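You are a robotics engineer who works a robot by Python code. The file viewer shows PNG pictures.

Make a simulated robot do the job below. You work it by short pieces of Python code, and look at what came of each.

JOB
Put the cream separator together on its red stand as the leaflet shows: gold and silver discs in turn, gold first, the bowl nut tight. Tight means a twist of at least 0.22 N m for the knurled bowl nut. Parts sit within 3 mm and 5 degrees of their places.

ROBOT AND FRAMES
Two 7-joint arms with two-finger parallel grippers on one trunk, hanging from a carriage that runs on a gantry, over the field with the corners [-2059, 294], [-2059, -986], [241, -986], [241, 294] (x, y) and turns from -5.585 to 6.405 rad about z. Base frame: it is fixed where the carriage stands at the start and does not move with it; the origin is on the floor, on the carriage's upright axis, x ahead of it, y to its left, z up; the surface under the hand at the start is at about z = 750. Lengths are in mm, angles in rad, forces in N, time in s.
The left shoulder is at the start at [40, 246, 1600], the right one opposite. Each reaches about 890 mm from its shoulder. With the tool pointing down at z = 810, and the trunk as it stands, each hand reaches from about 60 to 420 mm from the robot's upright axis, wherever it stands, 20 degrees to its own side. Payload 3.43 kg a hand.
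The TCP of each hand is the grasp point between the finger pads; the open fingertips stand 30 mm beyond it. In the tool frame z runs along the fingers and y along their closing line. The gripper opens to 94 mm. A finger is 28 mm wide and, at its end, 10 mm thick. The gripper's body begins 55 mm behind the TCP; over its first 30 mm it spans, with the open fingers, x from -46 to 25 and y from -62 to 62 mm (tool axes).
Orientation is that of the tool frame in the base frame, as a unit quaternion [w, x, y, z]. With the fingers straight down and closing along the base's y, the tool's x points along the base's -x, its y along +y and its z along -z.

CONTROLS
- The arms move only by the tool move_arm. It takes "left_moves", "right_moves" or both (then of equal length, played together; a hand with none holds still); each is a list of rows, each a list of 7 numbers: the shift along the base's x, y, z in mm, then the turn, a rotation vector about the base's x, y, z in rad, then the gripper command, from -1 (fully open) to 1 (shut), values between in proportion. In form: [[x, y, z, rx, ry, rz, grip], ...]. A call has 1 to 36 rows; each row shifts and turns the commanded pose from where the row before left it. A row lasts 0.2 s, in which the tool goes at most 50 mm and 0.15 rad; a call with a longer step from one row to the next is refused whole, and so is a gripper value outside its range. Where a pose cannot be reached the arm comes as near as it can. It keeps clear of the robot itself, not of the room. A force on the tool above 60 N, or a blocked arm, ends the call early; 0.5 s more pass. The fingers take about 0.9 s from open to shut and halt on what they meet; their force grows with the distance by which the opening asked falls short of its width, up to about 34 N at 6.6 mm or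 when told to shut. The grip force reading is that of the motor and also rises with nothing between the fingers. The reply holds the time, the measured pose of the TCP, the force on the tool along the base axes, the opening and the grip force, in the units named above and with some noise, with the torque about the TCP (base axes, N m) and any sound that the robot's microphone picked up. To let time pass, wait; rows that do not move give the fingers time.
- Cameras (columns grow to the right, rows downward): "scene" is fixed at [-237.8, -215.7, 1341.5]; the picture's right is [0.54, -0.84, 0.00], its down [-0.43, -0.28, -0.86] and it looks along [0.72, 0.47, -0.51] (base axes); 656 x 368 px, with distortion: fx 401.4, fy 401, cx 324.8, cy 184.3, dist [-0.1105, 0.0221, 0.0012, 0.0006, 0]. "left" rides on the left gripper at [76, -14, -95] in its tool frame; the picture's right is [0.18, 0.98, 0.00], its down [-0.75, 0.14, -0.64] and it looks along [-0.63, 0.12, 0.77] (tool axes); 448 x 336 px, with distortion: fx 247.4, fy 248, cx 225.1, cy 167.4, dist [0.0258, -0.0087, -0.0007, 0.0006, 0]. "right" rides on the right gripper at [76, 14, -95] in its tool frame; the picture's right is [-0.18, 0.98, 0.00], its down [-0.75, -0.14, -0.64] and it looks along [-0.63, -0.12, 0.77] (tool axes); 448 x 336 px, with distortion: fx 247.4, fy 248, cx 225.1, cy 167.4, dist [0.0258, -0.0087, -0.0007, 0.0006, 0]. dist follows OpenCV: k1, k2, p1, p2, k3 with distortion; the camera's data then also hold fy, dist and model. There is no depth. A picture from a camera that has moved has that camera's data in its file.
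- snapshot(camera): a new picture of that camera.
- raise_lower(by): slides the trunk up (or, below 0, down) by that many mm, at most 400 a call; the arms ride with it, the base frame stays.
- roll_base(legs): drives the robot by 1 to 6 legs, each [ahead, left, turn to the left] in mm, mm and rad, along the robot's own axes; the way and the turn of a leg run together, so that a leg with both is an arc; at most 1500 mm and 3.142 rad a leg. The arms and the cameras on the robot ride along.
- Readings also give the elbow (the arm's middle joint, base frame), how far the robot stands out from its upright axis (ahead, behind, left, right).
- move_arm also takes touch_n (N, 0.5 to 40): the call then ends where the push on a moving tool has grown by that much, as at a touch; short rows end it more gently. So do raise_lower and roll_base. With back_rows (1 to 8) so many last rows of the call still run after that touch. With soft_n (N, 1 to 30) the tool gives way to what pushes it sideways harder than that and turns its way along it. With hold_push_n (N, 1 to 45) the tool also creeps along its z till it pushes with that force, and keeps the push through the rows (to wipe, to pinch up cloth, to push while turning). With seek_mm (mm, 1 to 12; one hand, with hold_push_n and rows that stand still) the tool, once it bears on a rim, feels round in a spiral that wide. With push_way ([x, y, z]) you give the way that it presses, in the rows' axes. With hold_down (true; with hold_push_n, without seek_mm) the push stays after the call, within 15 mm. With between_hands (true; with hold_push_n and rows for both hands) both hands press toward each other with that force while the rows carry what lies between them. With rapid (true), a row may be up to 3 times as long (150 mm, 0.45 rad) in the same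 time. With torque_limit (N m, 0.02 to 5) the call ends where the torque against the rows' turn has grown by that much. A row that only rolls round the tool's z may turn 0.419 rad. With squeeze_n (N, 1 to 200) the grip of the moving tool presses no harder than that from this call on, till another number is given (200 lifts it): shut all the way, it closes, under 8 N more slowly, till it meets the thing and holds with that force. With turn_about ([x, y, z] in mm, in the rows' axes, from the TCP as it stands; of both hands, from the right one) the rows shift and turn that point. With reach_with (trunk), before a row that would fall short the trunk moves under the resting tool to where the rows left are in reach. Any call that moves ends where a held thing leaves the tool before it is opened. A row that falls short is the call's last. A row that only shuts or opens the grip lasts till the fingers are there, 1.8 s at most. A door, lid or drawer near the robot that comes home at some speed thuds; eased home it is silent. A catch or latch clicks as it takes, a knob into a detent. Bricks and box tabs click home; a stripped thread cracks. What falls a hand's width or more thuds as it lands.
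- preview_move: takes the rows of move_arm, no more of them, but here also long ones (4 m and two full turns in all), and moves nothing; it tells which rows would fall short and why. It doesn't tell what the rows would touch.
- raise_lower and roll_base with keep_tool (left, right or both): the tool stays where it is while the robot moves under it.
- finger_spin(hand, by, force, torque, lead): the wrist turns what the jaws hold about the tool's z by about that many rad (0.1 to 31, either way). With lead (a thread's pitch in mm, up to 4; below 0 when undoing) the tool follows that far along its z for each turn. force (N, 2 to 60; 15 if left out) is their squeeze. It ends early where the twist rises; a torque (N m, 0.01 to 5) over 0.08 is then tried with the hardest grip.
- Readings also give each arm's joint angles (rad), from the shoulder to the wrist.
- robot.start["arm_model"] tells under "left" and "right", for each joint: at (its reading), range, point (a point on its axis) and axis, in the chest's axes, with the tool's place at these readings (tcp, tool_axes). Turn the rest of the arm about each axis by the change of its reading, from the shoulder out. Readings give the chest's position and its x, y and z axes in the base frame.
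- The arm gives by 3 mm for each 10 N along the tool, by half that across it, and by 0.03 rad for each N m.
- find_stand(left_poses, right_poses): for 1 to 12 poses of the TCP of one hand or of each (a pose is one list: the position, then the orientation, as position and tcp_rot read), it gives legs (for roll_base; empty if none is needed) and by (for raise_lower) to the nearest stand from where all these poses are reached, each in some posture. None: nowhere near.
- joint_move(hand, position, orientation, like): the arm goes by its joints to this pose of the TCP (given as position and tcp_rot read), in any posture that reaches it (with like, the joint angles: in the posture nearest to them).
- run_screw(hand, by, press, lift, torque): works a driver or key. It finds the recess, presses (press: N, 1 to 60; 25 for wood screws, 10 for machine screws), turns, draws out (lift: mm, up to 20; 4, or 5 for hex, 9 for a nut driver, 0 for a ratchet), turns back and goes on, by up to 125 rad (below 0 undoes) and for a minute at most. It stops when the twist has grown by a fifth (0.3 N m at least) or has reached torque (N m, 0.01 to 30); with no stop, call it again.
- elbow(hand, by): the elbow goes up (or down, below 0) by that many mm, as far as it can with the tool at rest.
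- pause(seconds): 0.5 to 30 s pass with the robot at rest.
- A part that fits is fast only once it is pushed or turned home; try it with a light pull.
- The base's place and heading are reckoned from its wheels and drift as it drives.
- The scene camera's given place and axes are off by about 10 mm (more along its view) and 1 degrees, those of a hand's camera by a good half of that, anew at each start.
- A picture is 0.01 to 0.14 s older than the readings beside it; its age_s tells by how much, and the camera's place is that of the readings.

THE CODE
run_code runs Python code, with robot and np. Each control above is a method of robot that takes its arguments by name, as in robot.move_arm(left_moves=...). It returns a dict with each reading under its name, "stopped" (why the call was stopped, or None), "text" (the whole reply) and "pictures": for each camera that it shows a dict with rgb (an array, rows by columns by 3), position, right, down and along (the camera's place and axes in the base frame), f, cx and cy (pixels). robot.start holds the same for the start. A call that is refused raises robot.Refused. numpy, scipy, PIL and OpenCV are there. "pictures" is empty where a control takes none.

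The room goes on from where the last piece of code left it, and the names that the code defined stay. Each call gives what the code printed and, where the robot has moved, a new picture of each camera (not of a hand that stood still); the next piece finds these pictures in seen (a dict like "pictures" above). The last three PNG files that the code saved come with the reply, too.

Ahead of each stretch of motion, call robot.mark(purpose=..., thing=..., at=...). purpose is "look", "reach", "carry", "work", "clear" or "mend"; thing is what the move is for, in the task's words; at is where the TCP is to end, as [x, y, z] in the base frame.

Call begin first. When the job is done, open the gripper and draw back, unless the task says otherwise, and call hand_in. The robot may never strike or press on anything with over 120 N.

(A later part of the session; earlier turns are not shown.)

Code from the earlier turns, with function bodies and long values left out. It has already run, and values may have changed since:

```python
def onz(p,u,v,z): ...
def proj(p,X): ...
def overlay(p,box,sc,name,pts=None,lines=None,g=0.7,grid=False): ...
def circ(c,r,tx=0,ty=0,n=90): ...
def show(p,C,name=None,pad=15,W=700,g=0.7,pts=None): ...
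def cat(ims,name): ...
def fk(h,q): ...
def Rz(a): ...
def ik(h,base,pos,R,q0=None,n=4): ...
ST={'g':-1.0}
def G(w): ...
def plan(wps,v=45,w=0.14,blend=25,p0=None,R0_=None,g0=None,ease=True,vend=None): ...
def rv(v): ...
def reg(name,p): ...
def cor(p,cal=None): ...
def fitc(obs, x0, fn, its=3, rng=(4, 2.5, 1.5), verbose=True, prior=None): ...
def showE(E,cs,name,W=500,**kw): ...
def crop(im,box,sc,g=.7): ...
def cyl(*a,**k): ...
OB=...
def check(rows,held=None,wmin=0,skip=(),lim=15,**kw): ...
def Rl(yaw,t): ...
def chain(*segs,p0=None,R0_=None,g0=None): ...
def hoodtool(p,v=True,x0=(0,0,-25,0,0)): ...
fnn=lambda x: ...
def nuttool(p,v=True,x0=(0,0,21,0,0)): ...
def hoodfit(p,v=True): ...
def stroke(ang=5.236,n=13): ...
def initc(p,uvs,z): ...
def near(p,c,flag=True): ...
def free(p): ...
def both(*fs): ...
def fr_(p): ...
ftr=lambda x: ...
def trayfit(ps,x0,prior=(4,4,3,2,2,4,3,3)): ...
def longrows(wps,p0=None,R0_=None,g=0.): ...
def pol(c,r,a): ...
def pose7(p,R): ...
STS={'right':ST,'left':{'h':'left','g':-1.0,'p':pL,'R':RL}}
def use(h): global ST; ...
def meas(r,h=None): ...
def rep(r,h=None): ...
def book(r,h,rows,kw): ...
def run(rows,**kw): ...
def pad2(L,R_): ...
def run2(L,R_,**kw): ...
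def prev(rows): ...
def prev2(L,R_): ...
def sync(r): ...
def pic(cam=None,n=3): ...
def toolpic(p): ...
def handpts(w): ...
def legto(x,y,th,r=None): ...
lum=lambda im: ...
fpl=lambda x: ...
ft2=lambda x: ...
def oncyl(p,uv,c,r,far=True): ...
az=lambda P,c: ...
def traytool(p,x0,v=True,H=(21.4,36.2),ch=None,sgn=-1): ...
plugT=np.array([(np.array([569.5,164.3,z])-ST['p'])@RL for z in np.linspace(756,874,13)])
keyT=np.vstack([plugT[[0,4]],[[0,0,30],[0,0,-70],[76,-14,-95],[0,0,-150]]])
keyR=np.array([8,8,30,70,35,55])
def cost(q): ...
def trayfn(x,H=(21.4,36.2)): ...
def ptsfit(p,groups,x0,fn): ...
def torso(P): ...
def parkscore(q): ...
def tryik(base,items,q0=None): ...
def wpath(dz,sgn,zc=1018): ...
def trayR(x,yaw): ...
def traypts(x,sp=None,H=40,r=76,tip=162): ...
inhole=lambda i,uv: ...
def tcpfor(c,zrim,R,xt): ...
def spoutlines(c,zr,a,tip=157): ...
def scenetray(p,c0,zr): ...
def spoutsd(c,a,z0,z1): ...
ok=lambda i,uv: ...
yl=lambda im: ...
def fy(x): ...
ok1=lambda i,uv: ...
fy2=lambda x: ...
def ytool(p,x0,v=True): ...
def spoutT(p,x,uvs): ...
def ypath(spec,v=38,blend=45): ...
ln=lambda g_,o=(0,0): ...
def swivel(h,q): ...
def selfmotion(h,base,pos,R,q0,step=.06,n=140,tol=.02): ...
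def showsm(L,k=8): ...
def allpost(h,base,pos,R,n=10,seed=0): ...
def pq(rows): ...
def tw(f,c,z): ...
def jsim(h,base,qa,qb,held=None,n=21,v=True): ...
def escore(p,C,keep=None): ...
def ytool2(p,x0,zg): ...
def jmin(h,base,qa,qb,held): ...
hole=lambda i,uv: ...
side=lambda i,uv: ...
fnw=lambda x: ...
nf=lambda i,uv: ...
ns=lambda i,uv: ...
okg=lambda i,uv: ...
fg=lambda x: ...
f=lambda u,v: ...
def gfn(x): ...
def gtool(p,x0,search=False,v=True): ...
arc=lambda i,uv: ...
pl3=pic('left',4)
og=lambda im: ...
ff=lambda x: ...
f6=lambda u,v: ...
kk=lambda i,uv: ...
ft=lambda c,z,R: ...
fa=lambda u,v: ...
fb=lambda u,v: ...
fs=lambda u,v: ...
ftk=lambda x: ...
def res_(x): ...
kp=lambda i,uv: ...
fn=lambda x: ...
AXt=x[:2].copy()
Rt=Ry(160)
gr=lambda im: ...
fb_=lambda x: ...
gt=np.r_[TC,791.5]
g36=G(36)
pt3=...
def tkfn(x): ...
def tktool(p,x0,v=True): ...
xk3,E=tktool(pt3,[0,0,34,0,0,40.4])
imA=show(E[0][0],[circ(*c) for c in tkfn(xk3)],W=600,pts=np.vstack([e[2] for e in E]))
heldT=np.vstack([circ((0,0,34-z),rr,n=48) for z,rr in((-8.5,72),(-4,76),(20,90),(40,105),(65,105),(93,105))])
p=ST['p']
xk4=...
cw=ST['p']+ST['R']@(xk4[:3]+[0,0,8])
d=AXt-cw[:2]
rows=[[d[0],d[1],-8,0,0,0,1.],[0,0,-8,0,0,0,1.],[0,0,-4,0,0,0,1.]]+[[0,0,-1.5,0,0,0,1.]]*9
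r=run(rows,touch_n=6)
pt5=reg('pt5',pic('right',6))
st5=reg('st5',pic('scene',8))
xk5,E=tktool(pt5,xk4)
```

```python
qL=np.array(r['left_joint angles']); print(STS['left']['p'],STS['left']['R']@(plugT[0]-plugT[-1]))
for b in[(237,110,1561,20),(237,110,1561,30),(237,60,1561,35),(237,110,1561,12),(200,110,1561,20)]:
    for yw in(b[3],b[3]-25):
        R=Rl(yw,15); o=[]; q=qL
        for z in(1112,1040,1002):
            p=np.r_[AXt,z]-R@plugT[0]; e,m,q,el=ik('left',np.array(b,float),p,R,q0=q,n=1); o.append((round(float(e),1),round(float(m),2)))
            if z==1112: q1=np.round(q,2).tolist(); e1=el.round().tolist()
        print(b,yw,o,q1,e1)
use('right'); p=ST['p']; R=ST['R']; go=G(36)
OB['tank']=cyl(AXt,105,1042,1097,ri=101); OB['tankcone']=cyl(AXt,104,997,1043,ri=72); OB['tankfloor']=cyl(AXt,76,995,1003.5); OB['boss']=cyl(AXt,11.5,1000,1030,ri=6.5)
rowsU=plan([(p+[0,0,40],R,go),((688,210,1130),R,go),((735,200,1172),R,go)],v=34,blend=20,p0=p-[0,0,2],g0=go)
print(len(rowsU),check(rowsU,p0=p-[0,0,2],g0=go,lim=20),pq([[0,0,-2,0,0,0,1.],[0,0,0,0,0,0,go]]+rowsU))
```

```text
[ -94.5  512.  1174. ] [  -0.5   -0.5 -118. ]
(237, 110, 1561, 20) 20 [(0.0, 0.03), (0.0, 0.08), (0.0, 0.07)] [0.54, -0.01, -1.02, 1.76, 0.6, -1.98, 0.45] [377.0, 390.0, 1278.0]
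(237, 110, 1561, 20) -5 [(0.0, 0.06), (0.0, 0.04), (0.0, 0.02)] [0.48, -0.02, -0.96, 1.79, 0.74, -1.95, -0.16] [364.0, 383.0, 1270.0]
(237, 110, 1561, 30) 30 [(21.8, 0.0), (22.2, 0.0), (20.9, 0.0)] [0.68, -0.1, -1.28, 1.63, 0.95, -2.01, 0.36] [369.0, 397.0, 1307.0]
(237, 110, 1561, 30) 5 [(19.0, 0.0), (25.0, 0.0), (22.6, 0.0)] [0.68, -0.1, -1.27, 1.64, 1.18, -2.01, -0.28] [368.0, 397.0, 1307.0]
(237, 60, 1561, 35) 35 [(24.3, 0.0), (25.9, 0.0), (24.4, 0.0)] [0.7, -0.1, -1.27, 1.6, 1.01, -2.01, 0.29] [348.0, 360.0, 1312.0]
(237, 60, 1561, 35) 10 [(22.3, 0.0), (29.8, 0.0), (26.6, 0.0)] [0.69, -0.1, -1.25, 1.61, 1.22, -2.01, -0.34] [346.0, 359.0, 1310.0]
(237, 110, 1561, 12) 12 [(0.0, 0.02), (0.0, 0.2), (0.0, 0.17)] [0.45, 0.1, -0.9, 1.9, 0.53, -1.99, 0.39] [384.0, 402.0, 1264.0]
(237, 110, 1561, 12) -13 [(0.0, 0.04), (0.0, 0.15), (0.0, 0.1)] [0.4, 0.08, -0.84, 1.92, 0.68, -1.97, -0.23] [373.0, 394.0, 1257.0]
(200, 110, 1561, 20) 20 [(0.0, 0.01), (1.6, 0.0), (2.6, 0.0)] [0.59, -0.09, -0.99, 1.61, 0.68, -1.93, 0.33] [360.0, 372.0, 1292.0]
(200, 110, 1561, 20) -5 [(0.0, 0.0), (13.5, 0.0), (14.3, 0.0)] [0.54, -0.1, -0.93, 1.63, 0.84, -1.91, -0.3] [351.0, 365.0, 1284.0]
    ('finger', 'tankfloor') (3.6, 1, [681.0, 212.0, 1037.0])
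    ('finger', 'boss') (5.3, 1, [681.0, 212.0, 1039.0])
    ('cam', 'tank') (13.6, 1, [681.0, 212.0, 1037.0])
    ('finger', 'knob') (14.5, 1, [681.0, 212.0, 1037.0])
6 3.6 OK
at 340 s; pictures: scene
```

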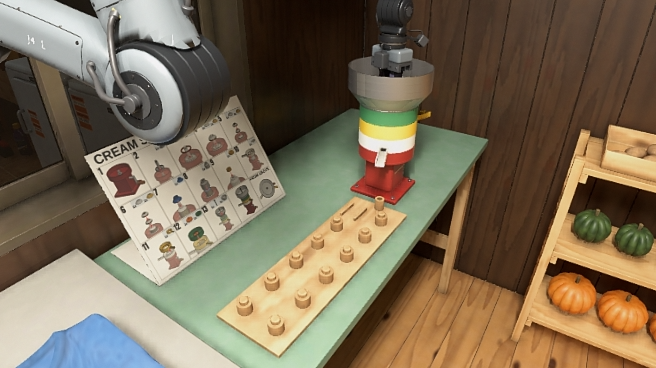

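```python
r=run([[0,0,-1,0,0,0,1.],[0,0,-1,0,0,0,1.]])
if r['right_force'][2]>-2.5 or True:
    p=ST['p']; R=ST['R']
    rowsU=plan([(p+[0,0,40],R,go),((688,210,1130),R,go),((735,200,1172),R,go)],v=34,blend=20,g0=go)
    robot.mark(purpose='clear',thing='tank',at=[735,200,1172])
    r=run([[0,0,0,0,0,0,go]]+rowsU)
    pt6=reg('pt6',pic('right',6)); st6=reg('st6',pic('scene',8))
    C=[circ((*AXt,z),rr) for z,rr in((1096.5,104.8),(1003.2,71.4),(1029.7,11.25),(1029.7,6.58))]
    overlay(pt6,(60,0,400,260),3.2,'b.png',lines=[proj(cor(pt6),c) for c in C],g=.7)
    cat([crop(st6['rgb'],(335,45,445,155),9,g=.8)],'a.png')
```

```text
r t 340.7 stop None tcp [ 681.2  211.8 1037.7] yaw 160.2 zax [-0.005, 0.002, -1.0] F [-1.3, 0.3, -1.3] T [-0.17, 0.08, -0.05] w 21.8 gf 34.2 q [-0.67, 1.48, -1.5, 2.04, 0.68, -0.44, 0.22] elbow [803.1, 374.0, 1510.4] chest 1561.2
  err [-0. -0.  2.] [-0.0001, -0.0001, 0.0002]
r t 343.2 stop None tcp [ 735.1  200.  1171.6] yaw 160.2 zax [-0.006, 0.002, -1.0] F [0.3, 0.8, 0.3] T [-0.04, 0.05, 0.02] w 35.9 gf 0.1 q [-0.86, 1.77, -1.71, 2.21, 1.03, -0.21, 0.17] elbow [793.7, 432.6, 1584.8] chest 1561.1
  err [ 0.2 -0.1 -1.1] [0.0001, 0.0012, -0.0001]
at 343 s; pictures: scene, right, b.png, a.png
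```

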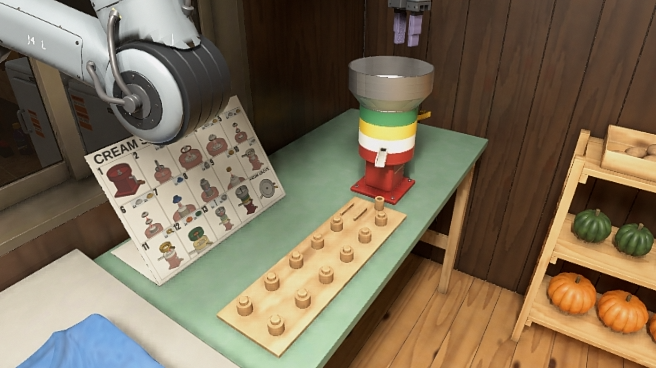

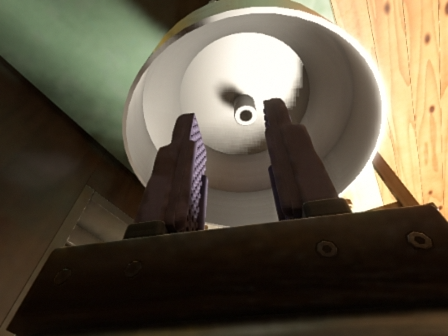

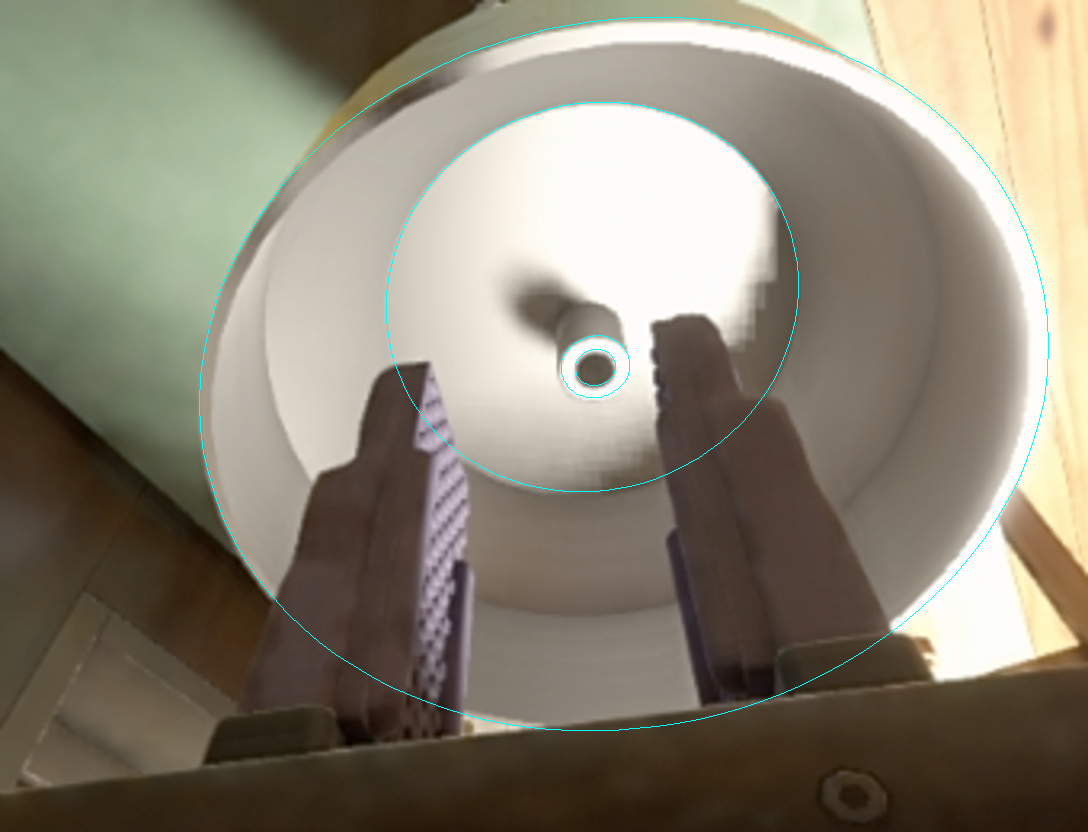

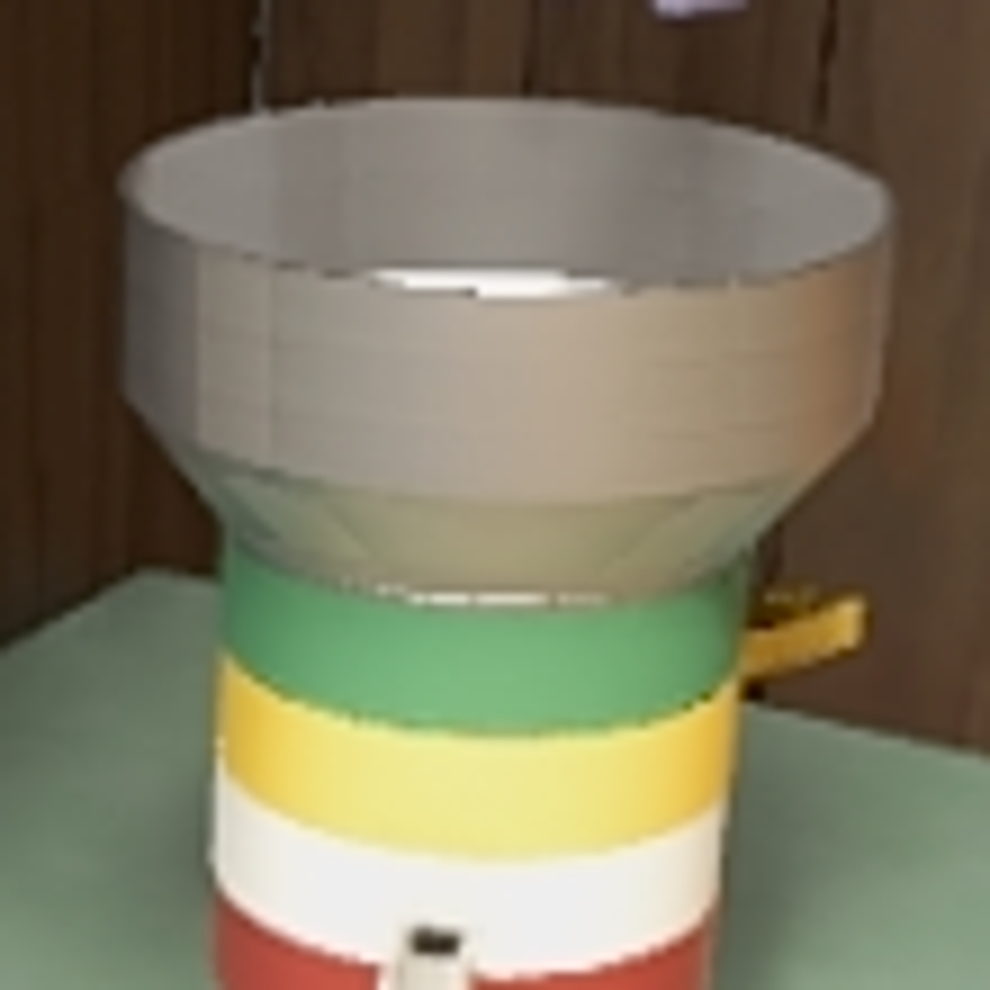

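```python
ok=lambda i,uv:(uv[1]<98 or uv[0]<142 or uv[0]>345 or 212<uv[0]<258) and uv[1]<215
def fn(x):
    nn=rv([x[3],x[4],0])[:,2]; return [(x[:3],71.4,x[3],x[4]),(x[:3]+26.5*nn,11.25,x[3],x[4]),(x[:3]+26.5*nn,6.58,x[3],x[4]),(x[:3]+x[5]*nn,x[6],x[3],x[4]),(x[:3]+38.6*nn,101.5,x[3],x[4])]
x,E=fitc([(pt6,0,dict(keep=ok,thr=1.5)),(pt6,2,dict()),(pt6,3,dict(keep=lambda i,uv:ok(i,uv) and uv[0]<250)),(pt6,4,dict(keep=lambda i,uv:ok(i,uv) and uv[1]>50,thr=1))],[*AXt,1003.2,0,0,93.3,104.8],fn,rng=(2,1.5,1.2),prior=[3,3,3,.03,.03,1,1])
showE(E,fn(x),'a.png',W=800)
use('left'); bnow=np.array(r['robot x, y, heading']); 
def emu(b):
    dth=np.radians(b[2])-bnow[2]; Rr=Rz(-dth); 
    return (lambda p:Rr@(np.array(p)-np.r_[b[:2],0])+np.r_[bnow[:2],0]),(lambda R:Rr@R),(lambda p:Rr.T@(np.array(p)-np.r_[bnow[:2],0])+np.r_[b[:2],0])
for b in[(237,110,20),(237,110,10),(237,110,0),(237,130,5),(237,110,-10)]:
    tp,tR,inv=emu(b); p0=inv(ST['p']); 
    for yw in(b[2],):
        R=Rl(yw,15); tc=lambda c,z:np.r_[c[:2],z]-R@plugT[0]
        mid=(p0[:2]+AXt)/2
        W=[(tp(tc(mid,1118)),tR(R),1.),(tp(tc(AXt+(p0[:2]-AXt)*.08,1116)),tR(R),1.),(tp(tc(AXt,1042)),tR(R),1.),(tp(tc(AXt,998)),tR(R),1.)]
        q=qL; ms=[]
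        for z in(1114,1040,1000):
            e,m,q,el=ik('left',np.array([b[0],b[1],1561,b[2]],float),tc(AXt,z),R,q0=q,n=1); ms.append(round(float(m),2))
        print(b,p0.round(),pq(plan(W,v=40,blend=20)),ms)
```

```text
[680.314, 211.261, 1005.753, 0.001, 0.01, 93.397, 103.425] n [42, 72, 21, 22] mad 0.11
(237, 110, 20) [ 460.  471. 1174.] row 1, 2, 3, 4, 5, 6 (row 1: the arm would meet the robot's body; short by 6.0 mm and 0.0 rad; another [0.02, 0.08, 0.07]
(237, 110, 10) [ 519.  427. 1174.] row 1, 2, 3, 4, 5 (row 1: the arm would meet the robot's body; short by 10.0 mm and 0.0 rad; another p [0.01, 0.21, 0.2]
(237, 110, 0) [ 570.  373. 1174.] row 1, 2, 3, 4 (row 1: the arm would meet the robot's body; short by 12.0 mm and 0.0 rad; another post [0.0, 0.21, 0.3]
(237, 130, 5) [ 546.  421. 1174.] row 1, 2, 3, 4, 5, 6 (row 1: the arm would meet the robot's body; short by 10.0 mm and 0.0 rad; anothe [0.0, 0.2, 0.24]
(237, 110, -10) [ 611.  312. 1174.] row 1, 2, 3, 4 (row 1: the arm would meet the robot's body; short by 16.0 mm and 0.0 rad; another post [0.0, 0.21, 0.33]
at 343 s; pictures: scene, a.png
```

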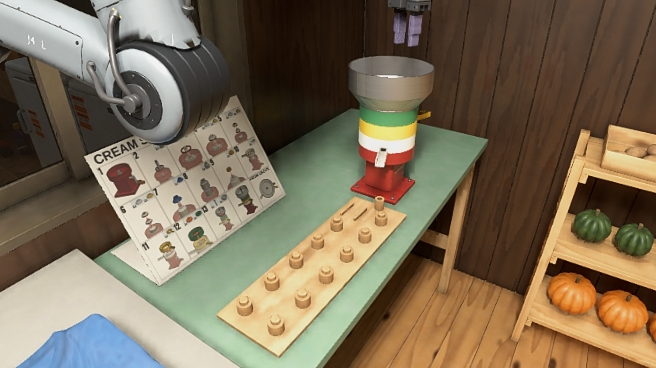

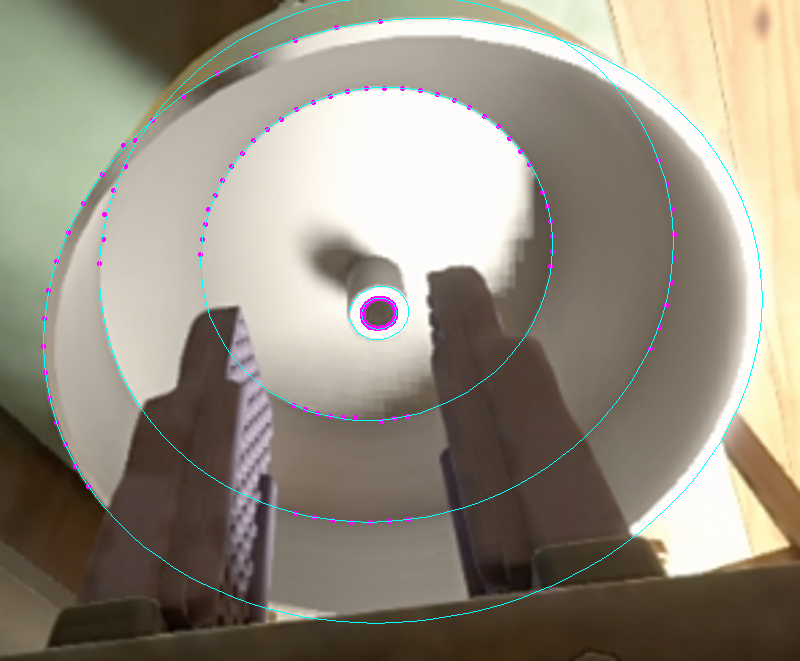

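```python
print([l for l in r['text'].split('\n') if l.startswith('trunk')])
for dz in(40,60):
  for b in[(237,110,20),(237,110,12),(237,110,5),(237,140,8)]:
    tp,tR,inv=emu(b); p0=inv(ST['p']); R=Rl(b[2],15); tc=lambda c,z:np.r_[c[:2],z-dz]-R@plugT[0]
    u=(p0[:2]-AXt)/np.linalg.norm(p0[:2]-AXt)
    W=[(tp(tc(AXt+u*135,1116)),tR(R),1.),(tp(tc(AXt+u*65,1114)),tR(R),1.),(tp(tc(AXt,1060)),tR(R),1.),(tp(tc(AXt,1040)),tR(R),1.),(tp(tc(AXt,996)),tR(R),1.)]
    q=qL; ms=[]
    for z in(1100,1040,1000):
        e,m,q,el=ik('left',np.array([b[0],b[1],1561,b[2]],float),tc(AXt,z),R,q0=q,n=1); ms.append(round(float(m),2))
    print(dz,b,p0.round(),pq(plan(W,v=40,blend=20)),ms)
```

```text
['trunk travel left (down, up): [-714.0, 67.0]']
40 (237, 110, 20) [ 460.  471. 1174.] OK [0.09, 0.07, 0.07]
40 (237, 110, 12) [ 508.  437. 1174.] OK [0.15, 0.17, 0.16]
40 (237, 110, 5) [ 546.  401. 1174.] row 1, 2, 3 (row 1: the arm would meet the robot's body; short by 5.0 mm and 0.0 rad; another posture  [0.16, 0.26, 0.21]
40 (237, 140, 8) [ 530.  447. 1174.] OK [0.15, 0.19, 0.17]
60 (237, 110, 20) [ 460.  471. 1174.] OK [0.08, 0.07, 0.08]
60 (237, 110, 12) [ 508.  437. 1174.] OK [0.2, 0.16, 0.17]
60 (237, 110, 5) [ 546.  401. 1174.] OK [0.21, 0.23, 0.22]
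60 (237, 140, 8) [ 530.  447. 1174.] OK [0.21, 0.17, 0.18]
at 343 s; pictures: scene
```

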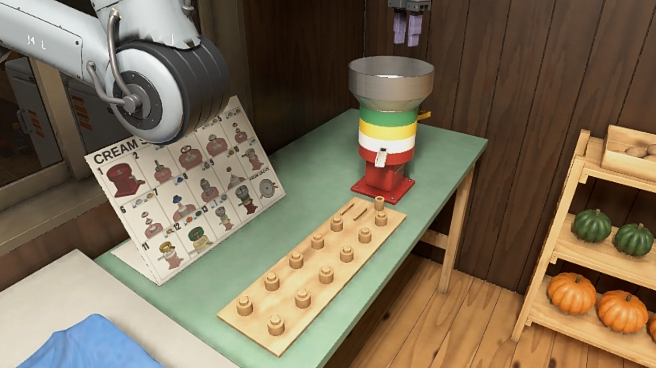

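```python
q=qL; t,R,P=fk('left',q); pts=np.vstack([keyT@R.T+t,P[3],(P[3]+P[5])/2,P[5]]); rad=np.r_[keyR,75,55,55]
qr=np.array(r['right_joint angles']); t,R,P=fk('right',qr); pts2=np.vstack([(keyT[2:]*[1,-1,1])@R.T+t,P[3],(P[3]+P[5])/2,P[5]]); rad2=np.r_[keyR[2:],75,55,55]
w={}
for b in [(237,y,1619,103) for y in(246,200,150,110)]+[(237,110,1619,a) for a in range(100,9,-10)]:
    for nm,pp,rr in(('L',pts,rad),('R',pts2,rad2)):
        Q=pp@Rz(np.radians(b[3])).T+b[:3]
        for k in('leaflet','wall','tank'): w[nm,k]=min(w.get((nm,k),999),int((OB[k](Q)-rr).min()))
print(w)
if min(w.values())>25:
    robot.mark(purpose='carry',thing='black plug',at=[675,210,1130])
    r=sync(robot.raise_lower(by=58))
    th=r['robot x, y, heading'][2]; d=np.array([-1.,-136.]); legs=[[float(d@[np.cos(th),np.sin(th)]),float(d@[-np.sin(th),np.cos(th)]),0.],[0.,0.,float(np.radians(10)-th)]]; print(legs)
    r=sync(robot.roll_base(legs=legs)); print(r['stopped'])
    pp1=reg('pp1',pic('left',6)); sp1=reg('sp1',pic('scene',6))
    C=[circ((680.3,211.2,z),rr) for z,rr in((1097.5,104.2),(1004,71.4),(1030.5,11.25))]
    overlay(pp1,(0,0,448,260),2.6,'b.png',lines=[proj(cor(pp1),c) for c in C],g=.7)
```

```text
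{('L', 'leaflet'): 84, ('L', 'wall'): 43, ('L', 'tank'): 159, ('R', 'leaflet'): 439, ('R', 'wall'): 120, ('R', 'tank'): 73}
r t 344.5 stop None tcp [ 734.2  199.5 1227.8] yaw 160.2 zax [-0.005, 0.002, -1.0] F [-0.2, 0.0, 0.0] T [-0.01, 0.04, 0.04] w 35.9 gf 0.0 q [-0.85, 1.76, -1.71, 2.21, 1.03, -0.21, 0.17] elbow [792.1, 434.6, 1644.2] chest 1619.4
l t 344.5 stop None tcp [ -94.7  511.7 1232.2] yaw 102.4 zax [-0.06, 0.25, -0.966] F [-0.1, 0.4, 0.5] T [-0.02, -0.02, -0.02] w 22.1 gf 34.2 q [-0.39, 0.0, 0.04, 2.39, 0.11, -1.74, -0.14] elbow [7.2, 135.5, 1292.5] chest 1619.4
  base [236.6, 246.2, 1.796]
[[-132.34251096760073, 31.344214630302663, 0.0], [0.0, 0.0, -1.621467074800567]]
r t 349.6 stop None tcp [ 169.1 -383.4 1229.5] yaw 67.9 zax [0.002, 0.006, -1.0] F [0.0, 0.1, -0.1] T [-0.01, -0.01, -0.01] w 35.9 gf 0.0 q [-0.85, 1.76, -1.71, 2.21, 1.03, -0.21, 0.17] elbow [401.8, -452.0, 1644.1] chest 1618.1
l t 349.6 stop None tcp [ 514.8  432.9 1231.9] yaw 10.0 zax [0.251, 0.05, -0.967] F [0.2, 0.4, -0.9] T [0.01, -0.01, 0.0] w 22.1 gf 34.1 q [-0.38, 0.0, 0.04, 2.39, 0.11, -1.74, -0.14] elbow [134.9, 343.0, 1291.6] chest 1618.1
  base [234.5, 108.1, 0.178]
None
at 350 s; pictures: scene, right, left, b.png
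```

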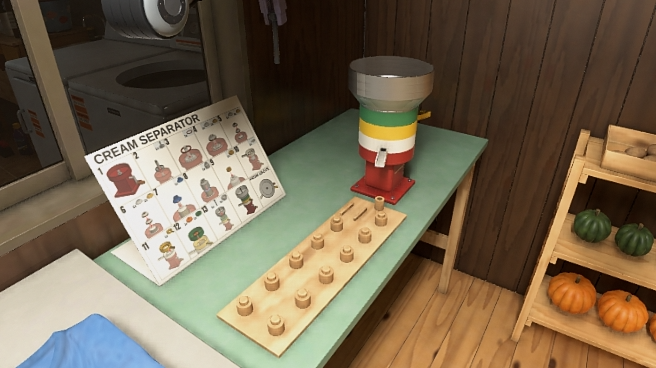

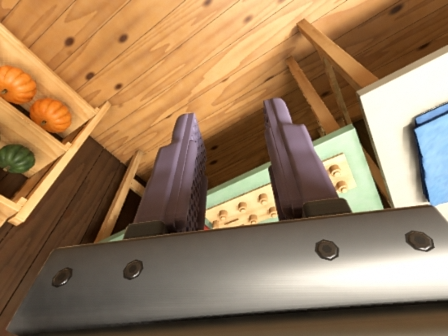

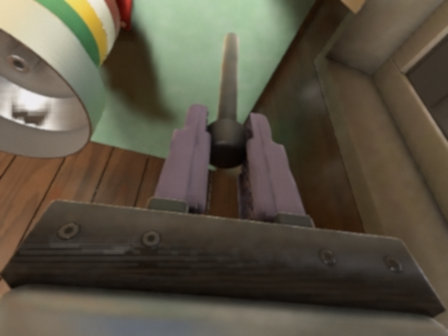

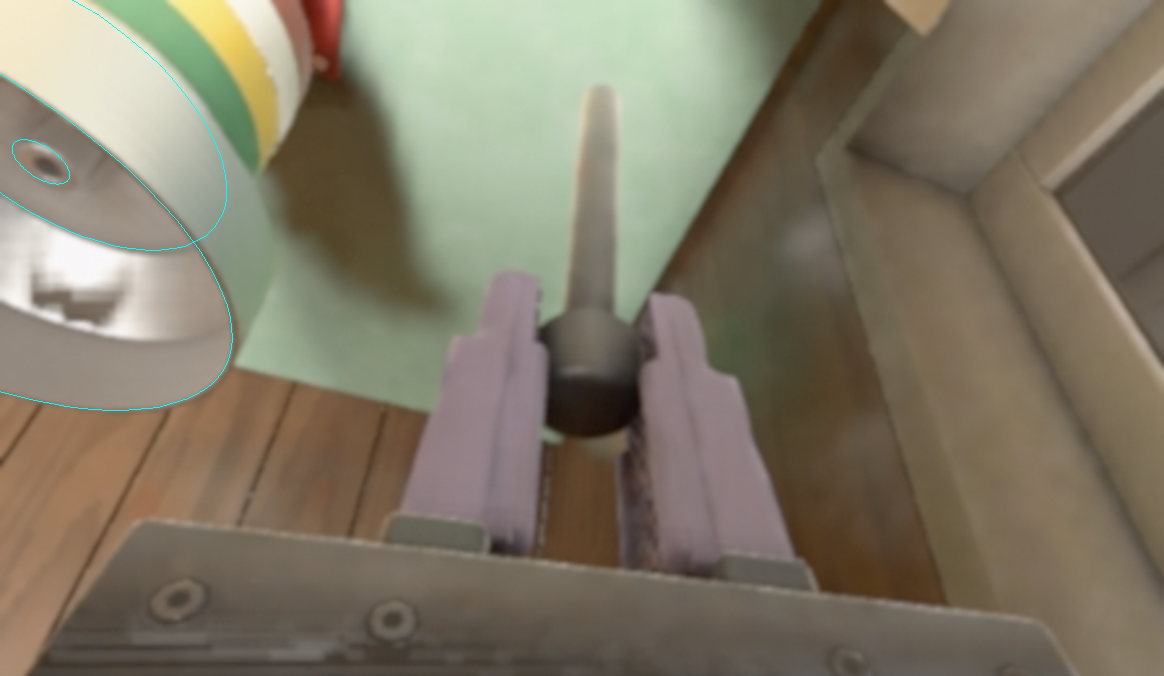

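```python
use('left'); tipw=ST['p']+ST['R']@plugT[0]; ax_=ST['R']@(plugT[-1]-plugT[0]); ax_/=np.linalg.norm(ax_); print(tipw,ax_.round(3).tolist())
def rodC(tipw,a,r0=5.5): 
    return [circ(tipw+a*h,rr,n=40) for h,rr in((0,r0),(40,r0),(98,r0),(98,11),(118,11))]
A=overlay(sp1,(255,0,300,72),12,None,lines=[proj(cor(sp1),c) for c in rodC(tipw,ax_)],g=.6)
A2=overlay(sp1,(255,0,300,72),12,None,g=.6)
cat([A,A2],'a.png')
B=overlay(pp1,(195,20,265,180),5.5,None,lines=[proj(cor(pp1),c) for c in rodC(tipw,ax_)],g=.7)
cat([B,overlay(pp1,(195,20,265,180),5.5,None,g=.7),overlay(pl3,(195,20,265,180),5.5,None,g=.7)],'b.png')
```

```text
[ 519.4  435.2 1105. ] [0.005, -0.005, 1.0]
at 350 s; pictures: a.png, b.png
```

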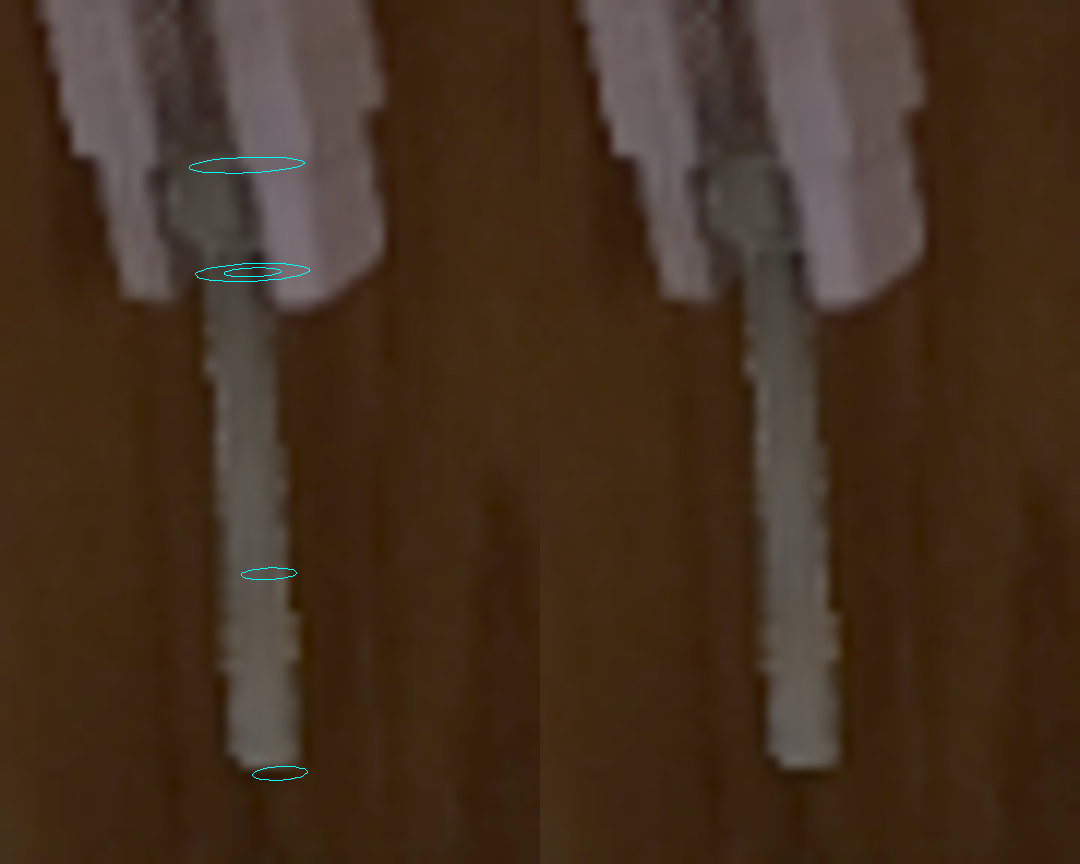

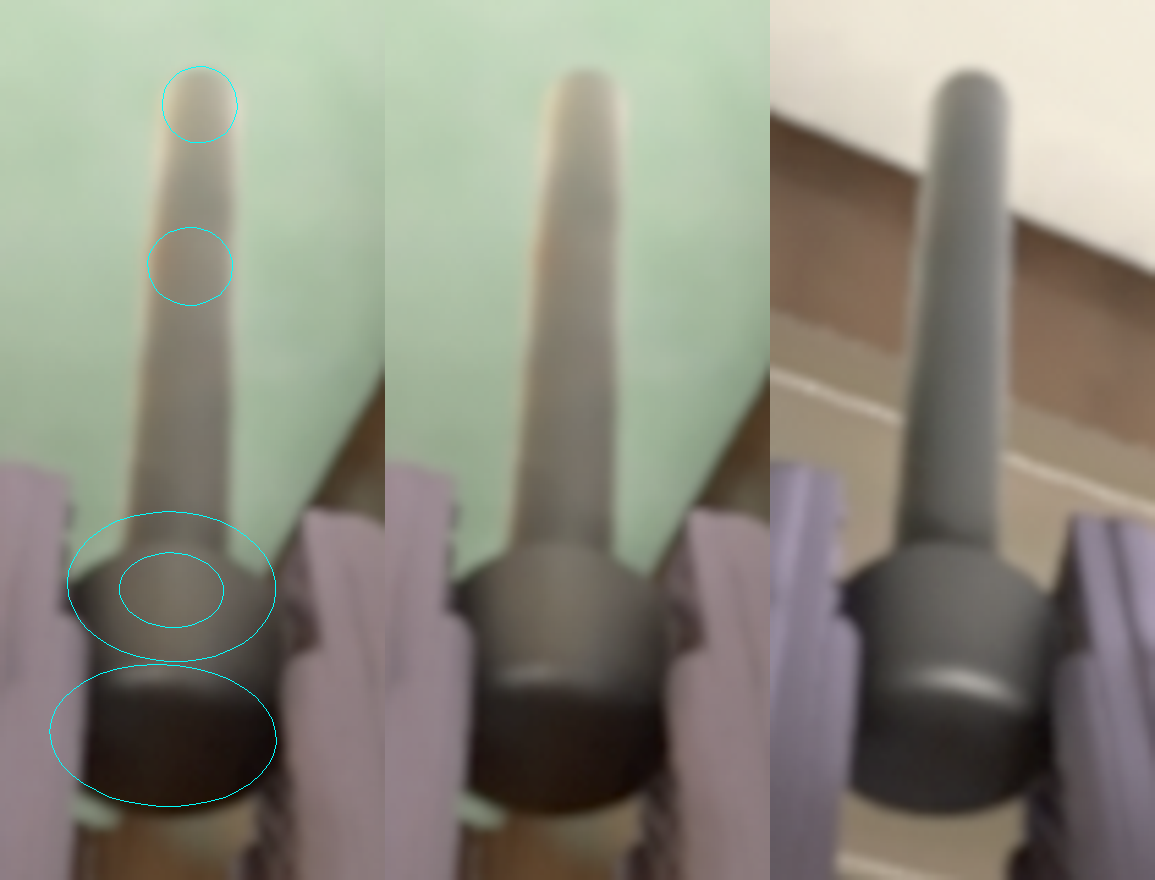

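```python
tipT=plugT[0]+[-.4,.25,-1.]; R=ST['R']; a_=plugT[-1]+[0,1.4,0]-tipT; a_/=np.linalg.norm(a_); aT=a_.copy()
def upright(R): 
    a=R@aT; w=np.cross(a,[0,0,1.]); return rv(w)@R
Rp=upright(Rl(10,15)); tc=lambda c,z,R=None:np.r_[c[:2],z]-(Rp if R is None else R)@tipT
AXp=np.array([680.3,211.2]); p0=ST['p']; u=(p0[:2]-AXp)/np.linalg.norm(p0[:2]-AXp)
W=[(tc(AXp+u*150,1119),Rp,1.),(tc(AXp+u*55,1117),Rp,1.),(tc(AXp+u*5,1075),Rp,1.),(tc(AXp,1051),Rp,1.)]
rows=plan(W,v=36,blend=25); heldP=np.vstack([plugT+d for d in([6,0,0],[-6,0,0],[0,6,0],[0,-6,0])]); print(len(rows),check(rows,held=heldP,wmin=22,lim=25))
if pq(rows+[[0,0,-26,0,0,0,1.]]*2)=='OK':
    r=run(rows)
    pp2=reg('pp2',pic('left',8)); sp2=reg('sp2',pic('scene',8))
    C=[circ((*AXp,z),rr) for z,rr in((1097.5,104.2),(1004,71.4),(1030.5,11.25),(1030.5,6.58))]
    overlay(pp2,(0,0,448,260),2.6,'b.png',lines=[proj(cor(pp2),c) for c in C],g=.7)
    cat([overlay(pp2,(200,0,264,64),9,None,lines=[proj(cor(pp2),c) for c in C[2:]+[circ(ST['p']+ST['R']@tipT,5.5)]],g=.8),overlay(pp2,(200,0,264,64),9,None,g=.8)],'a.png')
else: prev(rows+[[0,0,-26,0,0,0,1.]]*2)
```

```text
('held', 'tank') (17.1, 7, [617.0, 287.0, 1243.0])
    ('held', 'boss') (18.4, 10, [675.0, 208.0, 1177.0])
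10 17.1
l t 352.0 stop None tcp [ 675.1  207.7 1177.1] yaw 10.0 zax [0.253, 0.052, -0.966] F [0.8, 0.3, -0.1] T [0.0, 0.0, 0.04] w 22.1 gf 33.8 q [0.19, 0.06, -0.69, 1.74, -0.0, -1.66, 0.69] elbow [320.4, 375.9, 1292.6] chest 1618.2
  err [-0.6 -0.9  0.6] [-0.0039, 0.0012, 0.0024]
at 352 s; pictures: scene, left, b.png, a.png
```

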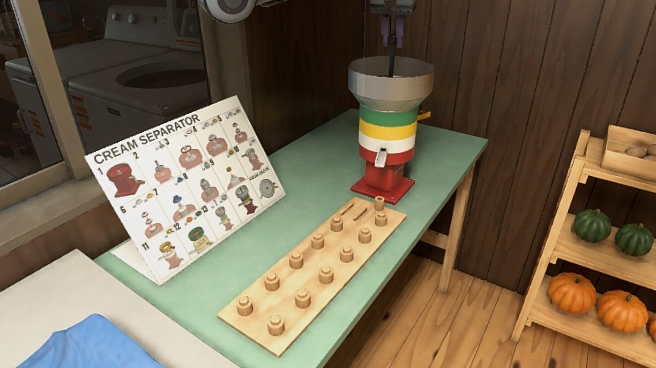

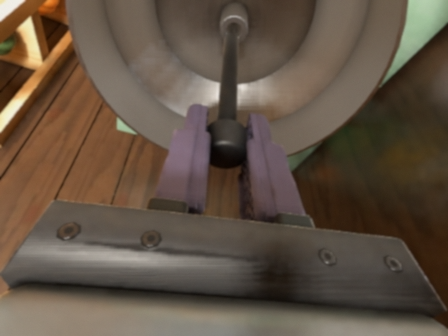

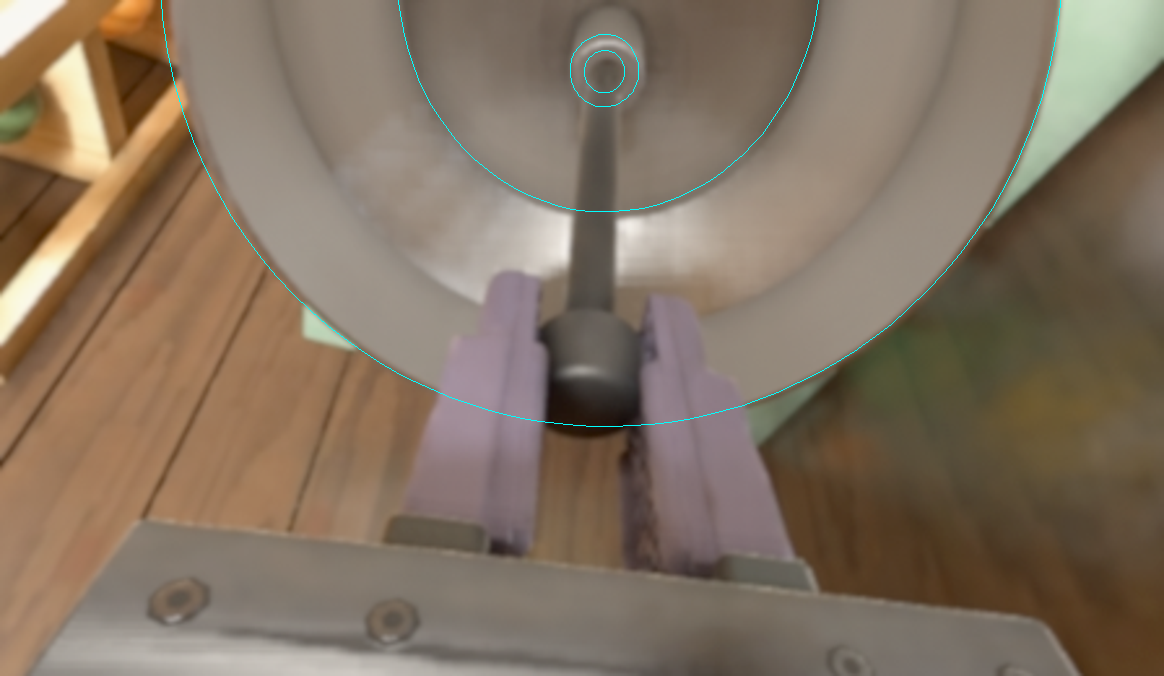

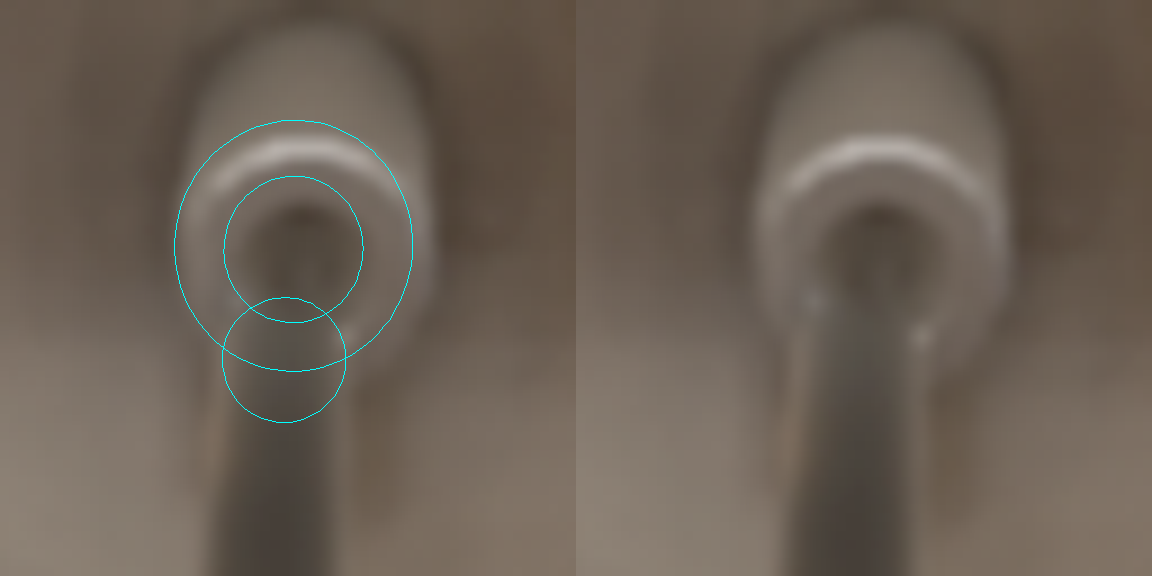

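```python
okl=lambda i,uv:not(160<uv[0]<295 and uv[1]>100) and not(215<uv[0]<245 and uv[1]>32)
fn=lambda x:[(x[:3],71.4),((x[0],x[1],x[2]+26.5),11.25),((x[0],x[1],x[2]+26.5),6.58),(x[:3],11.25),((x[0],x[1],x[2]+93.3),x[3]),((x[0],x[1],x[2]+38.6),101.5)]
for zp in(3,.2):
    x,E=fitc([(pp2,0,dict(keep=okl,thr=1)),(pp2,1,dict(keep=lambda i,uv:uv[1]<34 and abs(uv[0]-234)>10,thr=1,pol=-1,ch=gr)),(pp2,2,dict(keep=lambda i,uv:uv[1]<31,thr=1,pol=1,ch=gr)),(pp2,3,dict(keep=lambda i,uv:uv[1]<14,thr=1,pol=-1,ch=gr)),(pp2,4,dict(keep=okl,thr=2)),(pp2,5,dict(keep=okl,thr=1))],[682,212.5,1004,104],fn,rng=(2.5,2,1.5),prior=[4,4,zp,1])
showE(E,fn(x),'b.png',W=1000)
tip=ST['p']+ST['R']@tipT; print('tip',tip)
overlay(pp2,(200,0,264,64),12,'a.png',lines=[proj(cor(pp2),circ(*c)) for c in fn(x)[1:4]]+[proj(cor(pp2),circ(tip,5.5))],g=.8,pts=np.vstack([e[2] for e in E]))
```

```text
[680.669, 212.578, 1007.568, 101.955] n [33, 18, 37, 25, 31, 24] mad 0.26
[680.671, 212.577, 1007.57, 101.954] n [33, 18, 37, 25, 31, 24] mad 0.26
tip [ 680.   210.6 1051.2]
at 352 s; pictures: b.png, a.png
```

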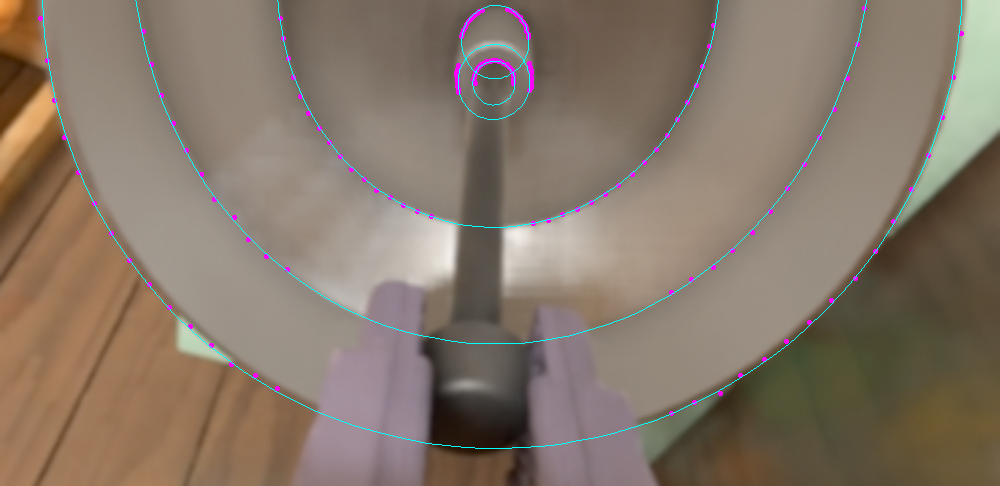

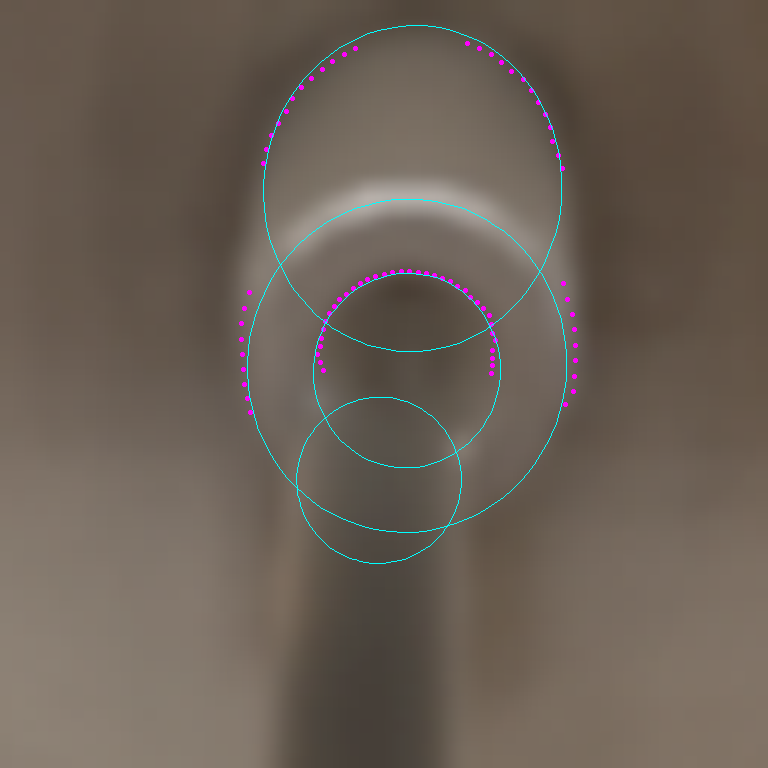

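```python
q_=cor(pp2); uvh=proj(q_,np.r_[x[:2],x[2]+26.5])[0]; H=onz(q_,*uvh,1030.8); print(uvh,H)
T=toolpic(pl3); 
cat([overlay(T,(215,24,247,64),18,None,lines=[proj(cor(T),circ((0,0,h),6.)@(Rp) +tipT) for h in(1,15)],g=.8)],'b.png')
AXp=H[:2].copy(); Rp=upright(ST['R'])
rows=plan([(tc(AXp,1042),Rp,1.),(tc(AXp,1035.5),Rp,1.)],v=8,blend=3)
if prev(rows):
    r=run(rows)
    pp3=reg('pp3',pic('left',10)); tip=ST['p']+ST['R']@tipT; print('tip',tip)
    C=[circ((*AXp,1030.8),11.25),circ((*AXp,1030.8),6.58),circ((*AXp,1004.3),11.25),circ(tip+[0,0,1],6)]
    cat([overlay(pp3,(200,0,264,64),9,None,lines=[proj(cor(pp3),c) for c in C],g=.8),overlay(pp3,(200,0,264,64),9,None,g=.8)],'a.png')
```

```text
[233.4  30.6] [ 682.2  213.1 1030.8]
every row is in reach
l t 353.2 stop None tcp [ 677.6  209.7 1161.7] yaw 10.0 zax [0.256, 0.054, -0.965] F [-0.2, 0.3, -1.5] T [0.01, 0.0, 0.01] w 22.1 gf 34.0 q [0.19, 0.07, -0.7, 1.7, 0.0, -1.61, 0.7] elbow [316.5, 379.6, 1288.7] chest 1618.1
  err [ 0.9 -0.6  0.9] [0.0002, -0.0057, 0.0013]
tip [ 682.9  212.9 1035.9]
at 353 s; pictures: scene, left, b.png, a.png
```

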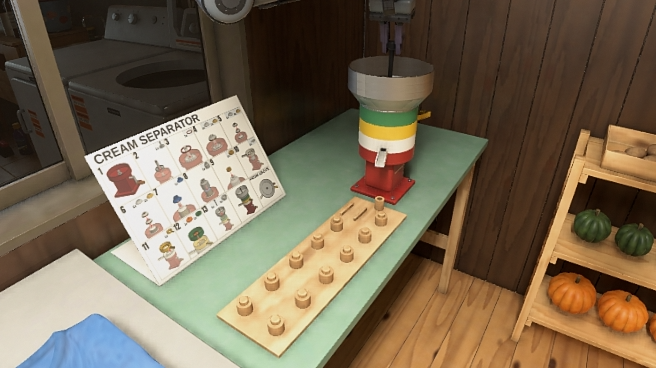

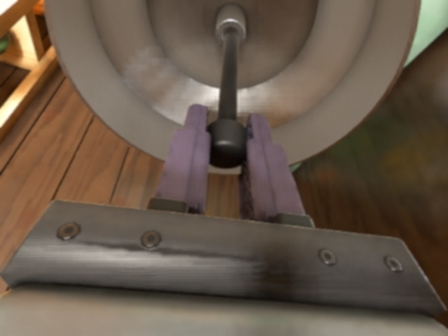

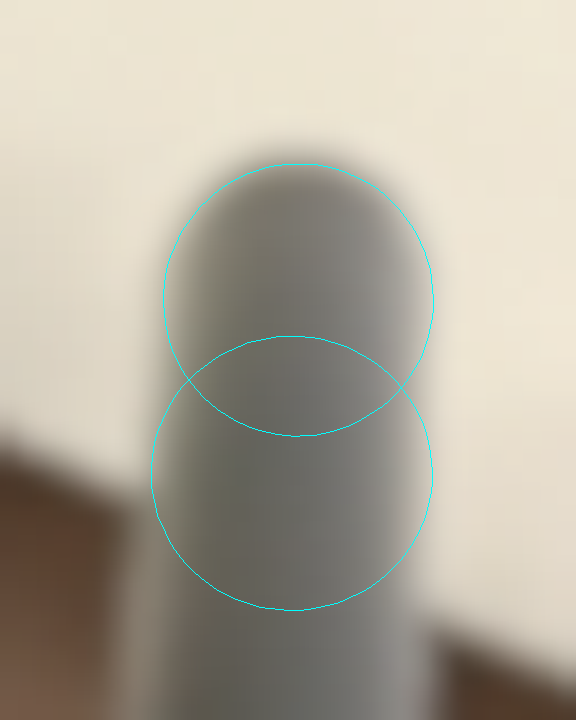

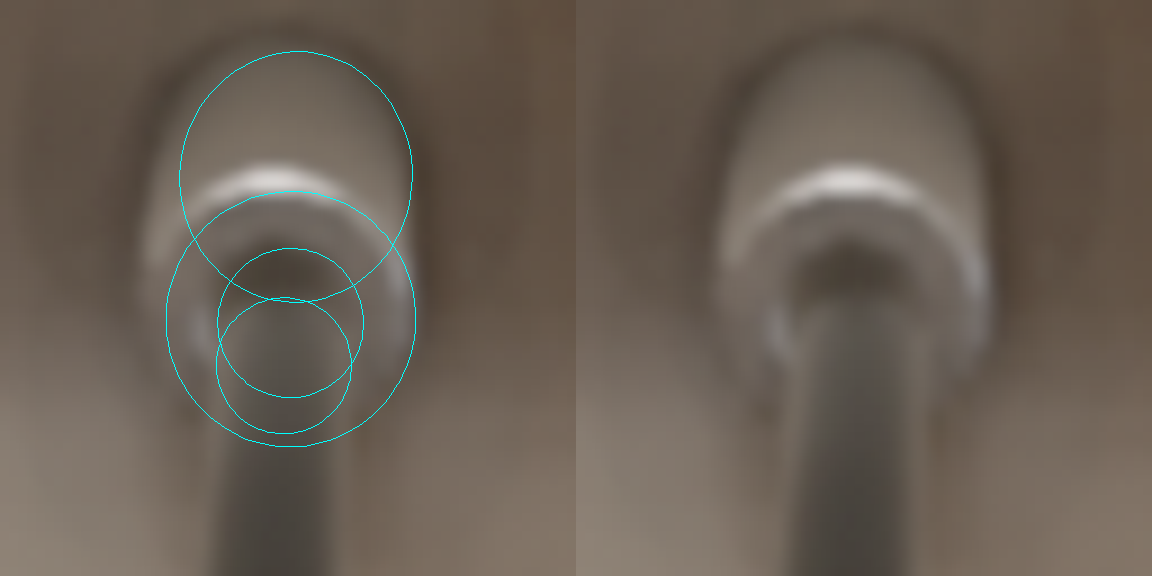

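```python
x3,E=fitc([(pp3,0,dict(keep=okl,thr=1)),(pp3,1,dict(keep=lambda i,uv:uv[1]<36 and abs(uv[0]-231)>10,thr=1,pol=-1,ch=gr)),(pp3,2,dict(keep=lambda i,uv:uv[1]<31,thr=1,pol=1,ch=gr)),(pp3,3,dict(keep=lambda i,uv:uv[1]<16,thr=1,pol=-1,ch=gr)),(pp3,4,dict(keep=okl,thr=2)),(pp3,5,dict(keep=okl,thr=1))],[680,211.5,1007.5,102],fn,rng=(2.5,2,1.5),prior=[4,4,3,1])
q_=cor(pp3); uvh=proj(q_,np.r_[x3[:2],x3[2]+26.5])[0]; H=onz(q_,*uvh,1030.8); d=H[:2]-tip[:2]; print(uvh,H,tip,d)
overlay(pp3,(200,0,264,64),12,'a.png',lines=[proj(q_,circ(*c)) for c in fn(x3)[1:4]]+[proj(q_,circ(tip+[0,0,1],6))],g=.8,pts=np.vstack([e[2] for e in E]))
```

```text
[680.672, 211.134, 1007.541, 102.133] n [35, 14, 25, 31, 32, 25] mad 0.28
[230.1  35.1] [ 682.2  211.7 1030.8] [ 682.9  212.9 1035.9] [-0.6 -1.2]
at 353 s; pictures: a.png
```

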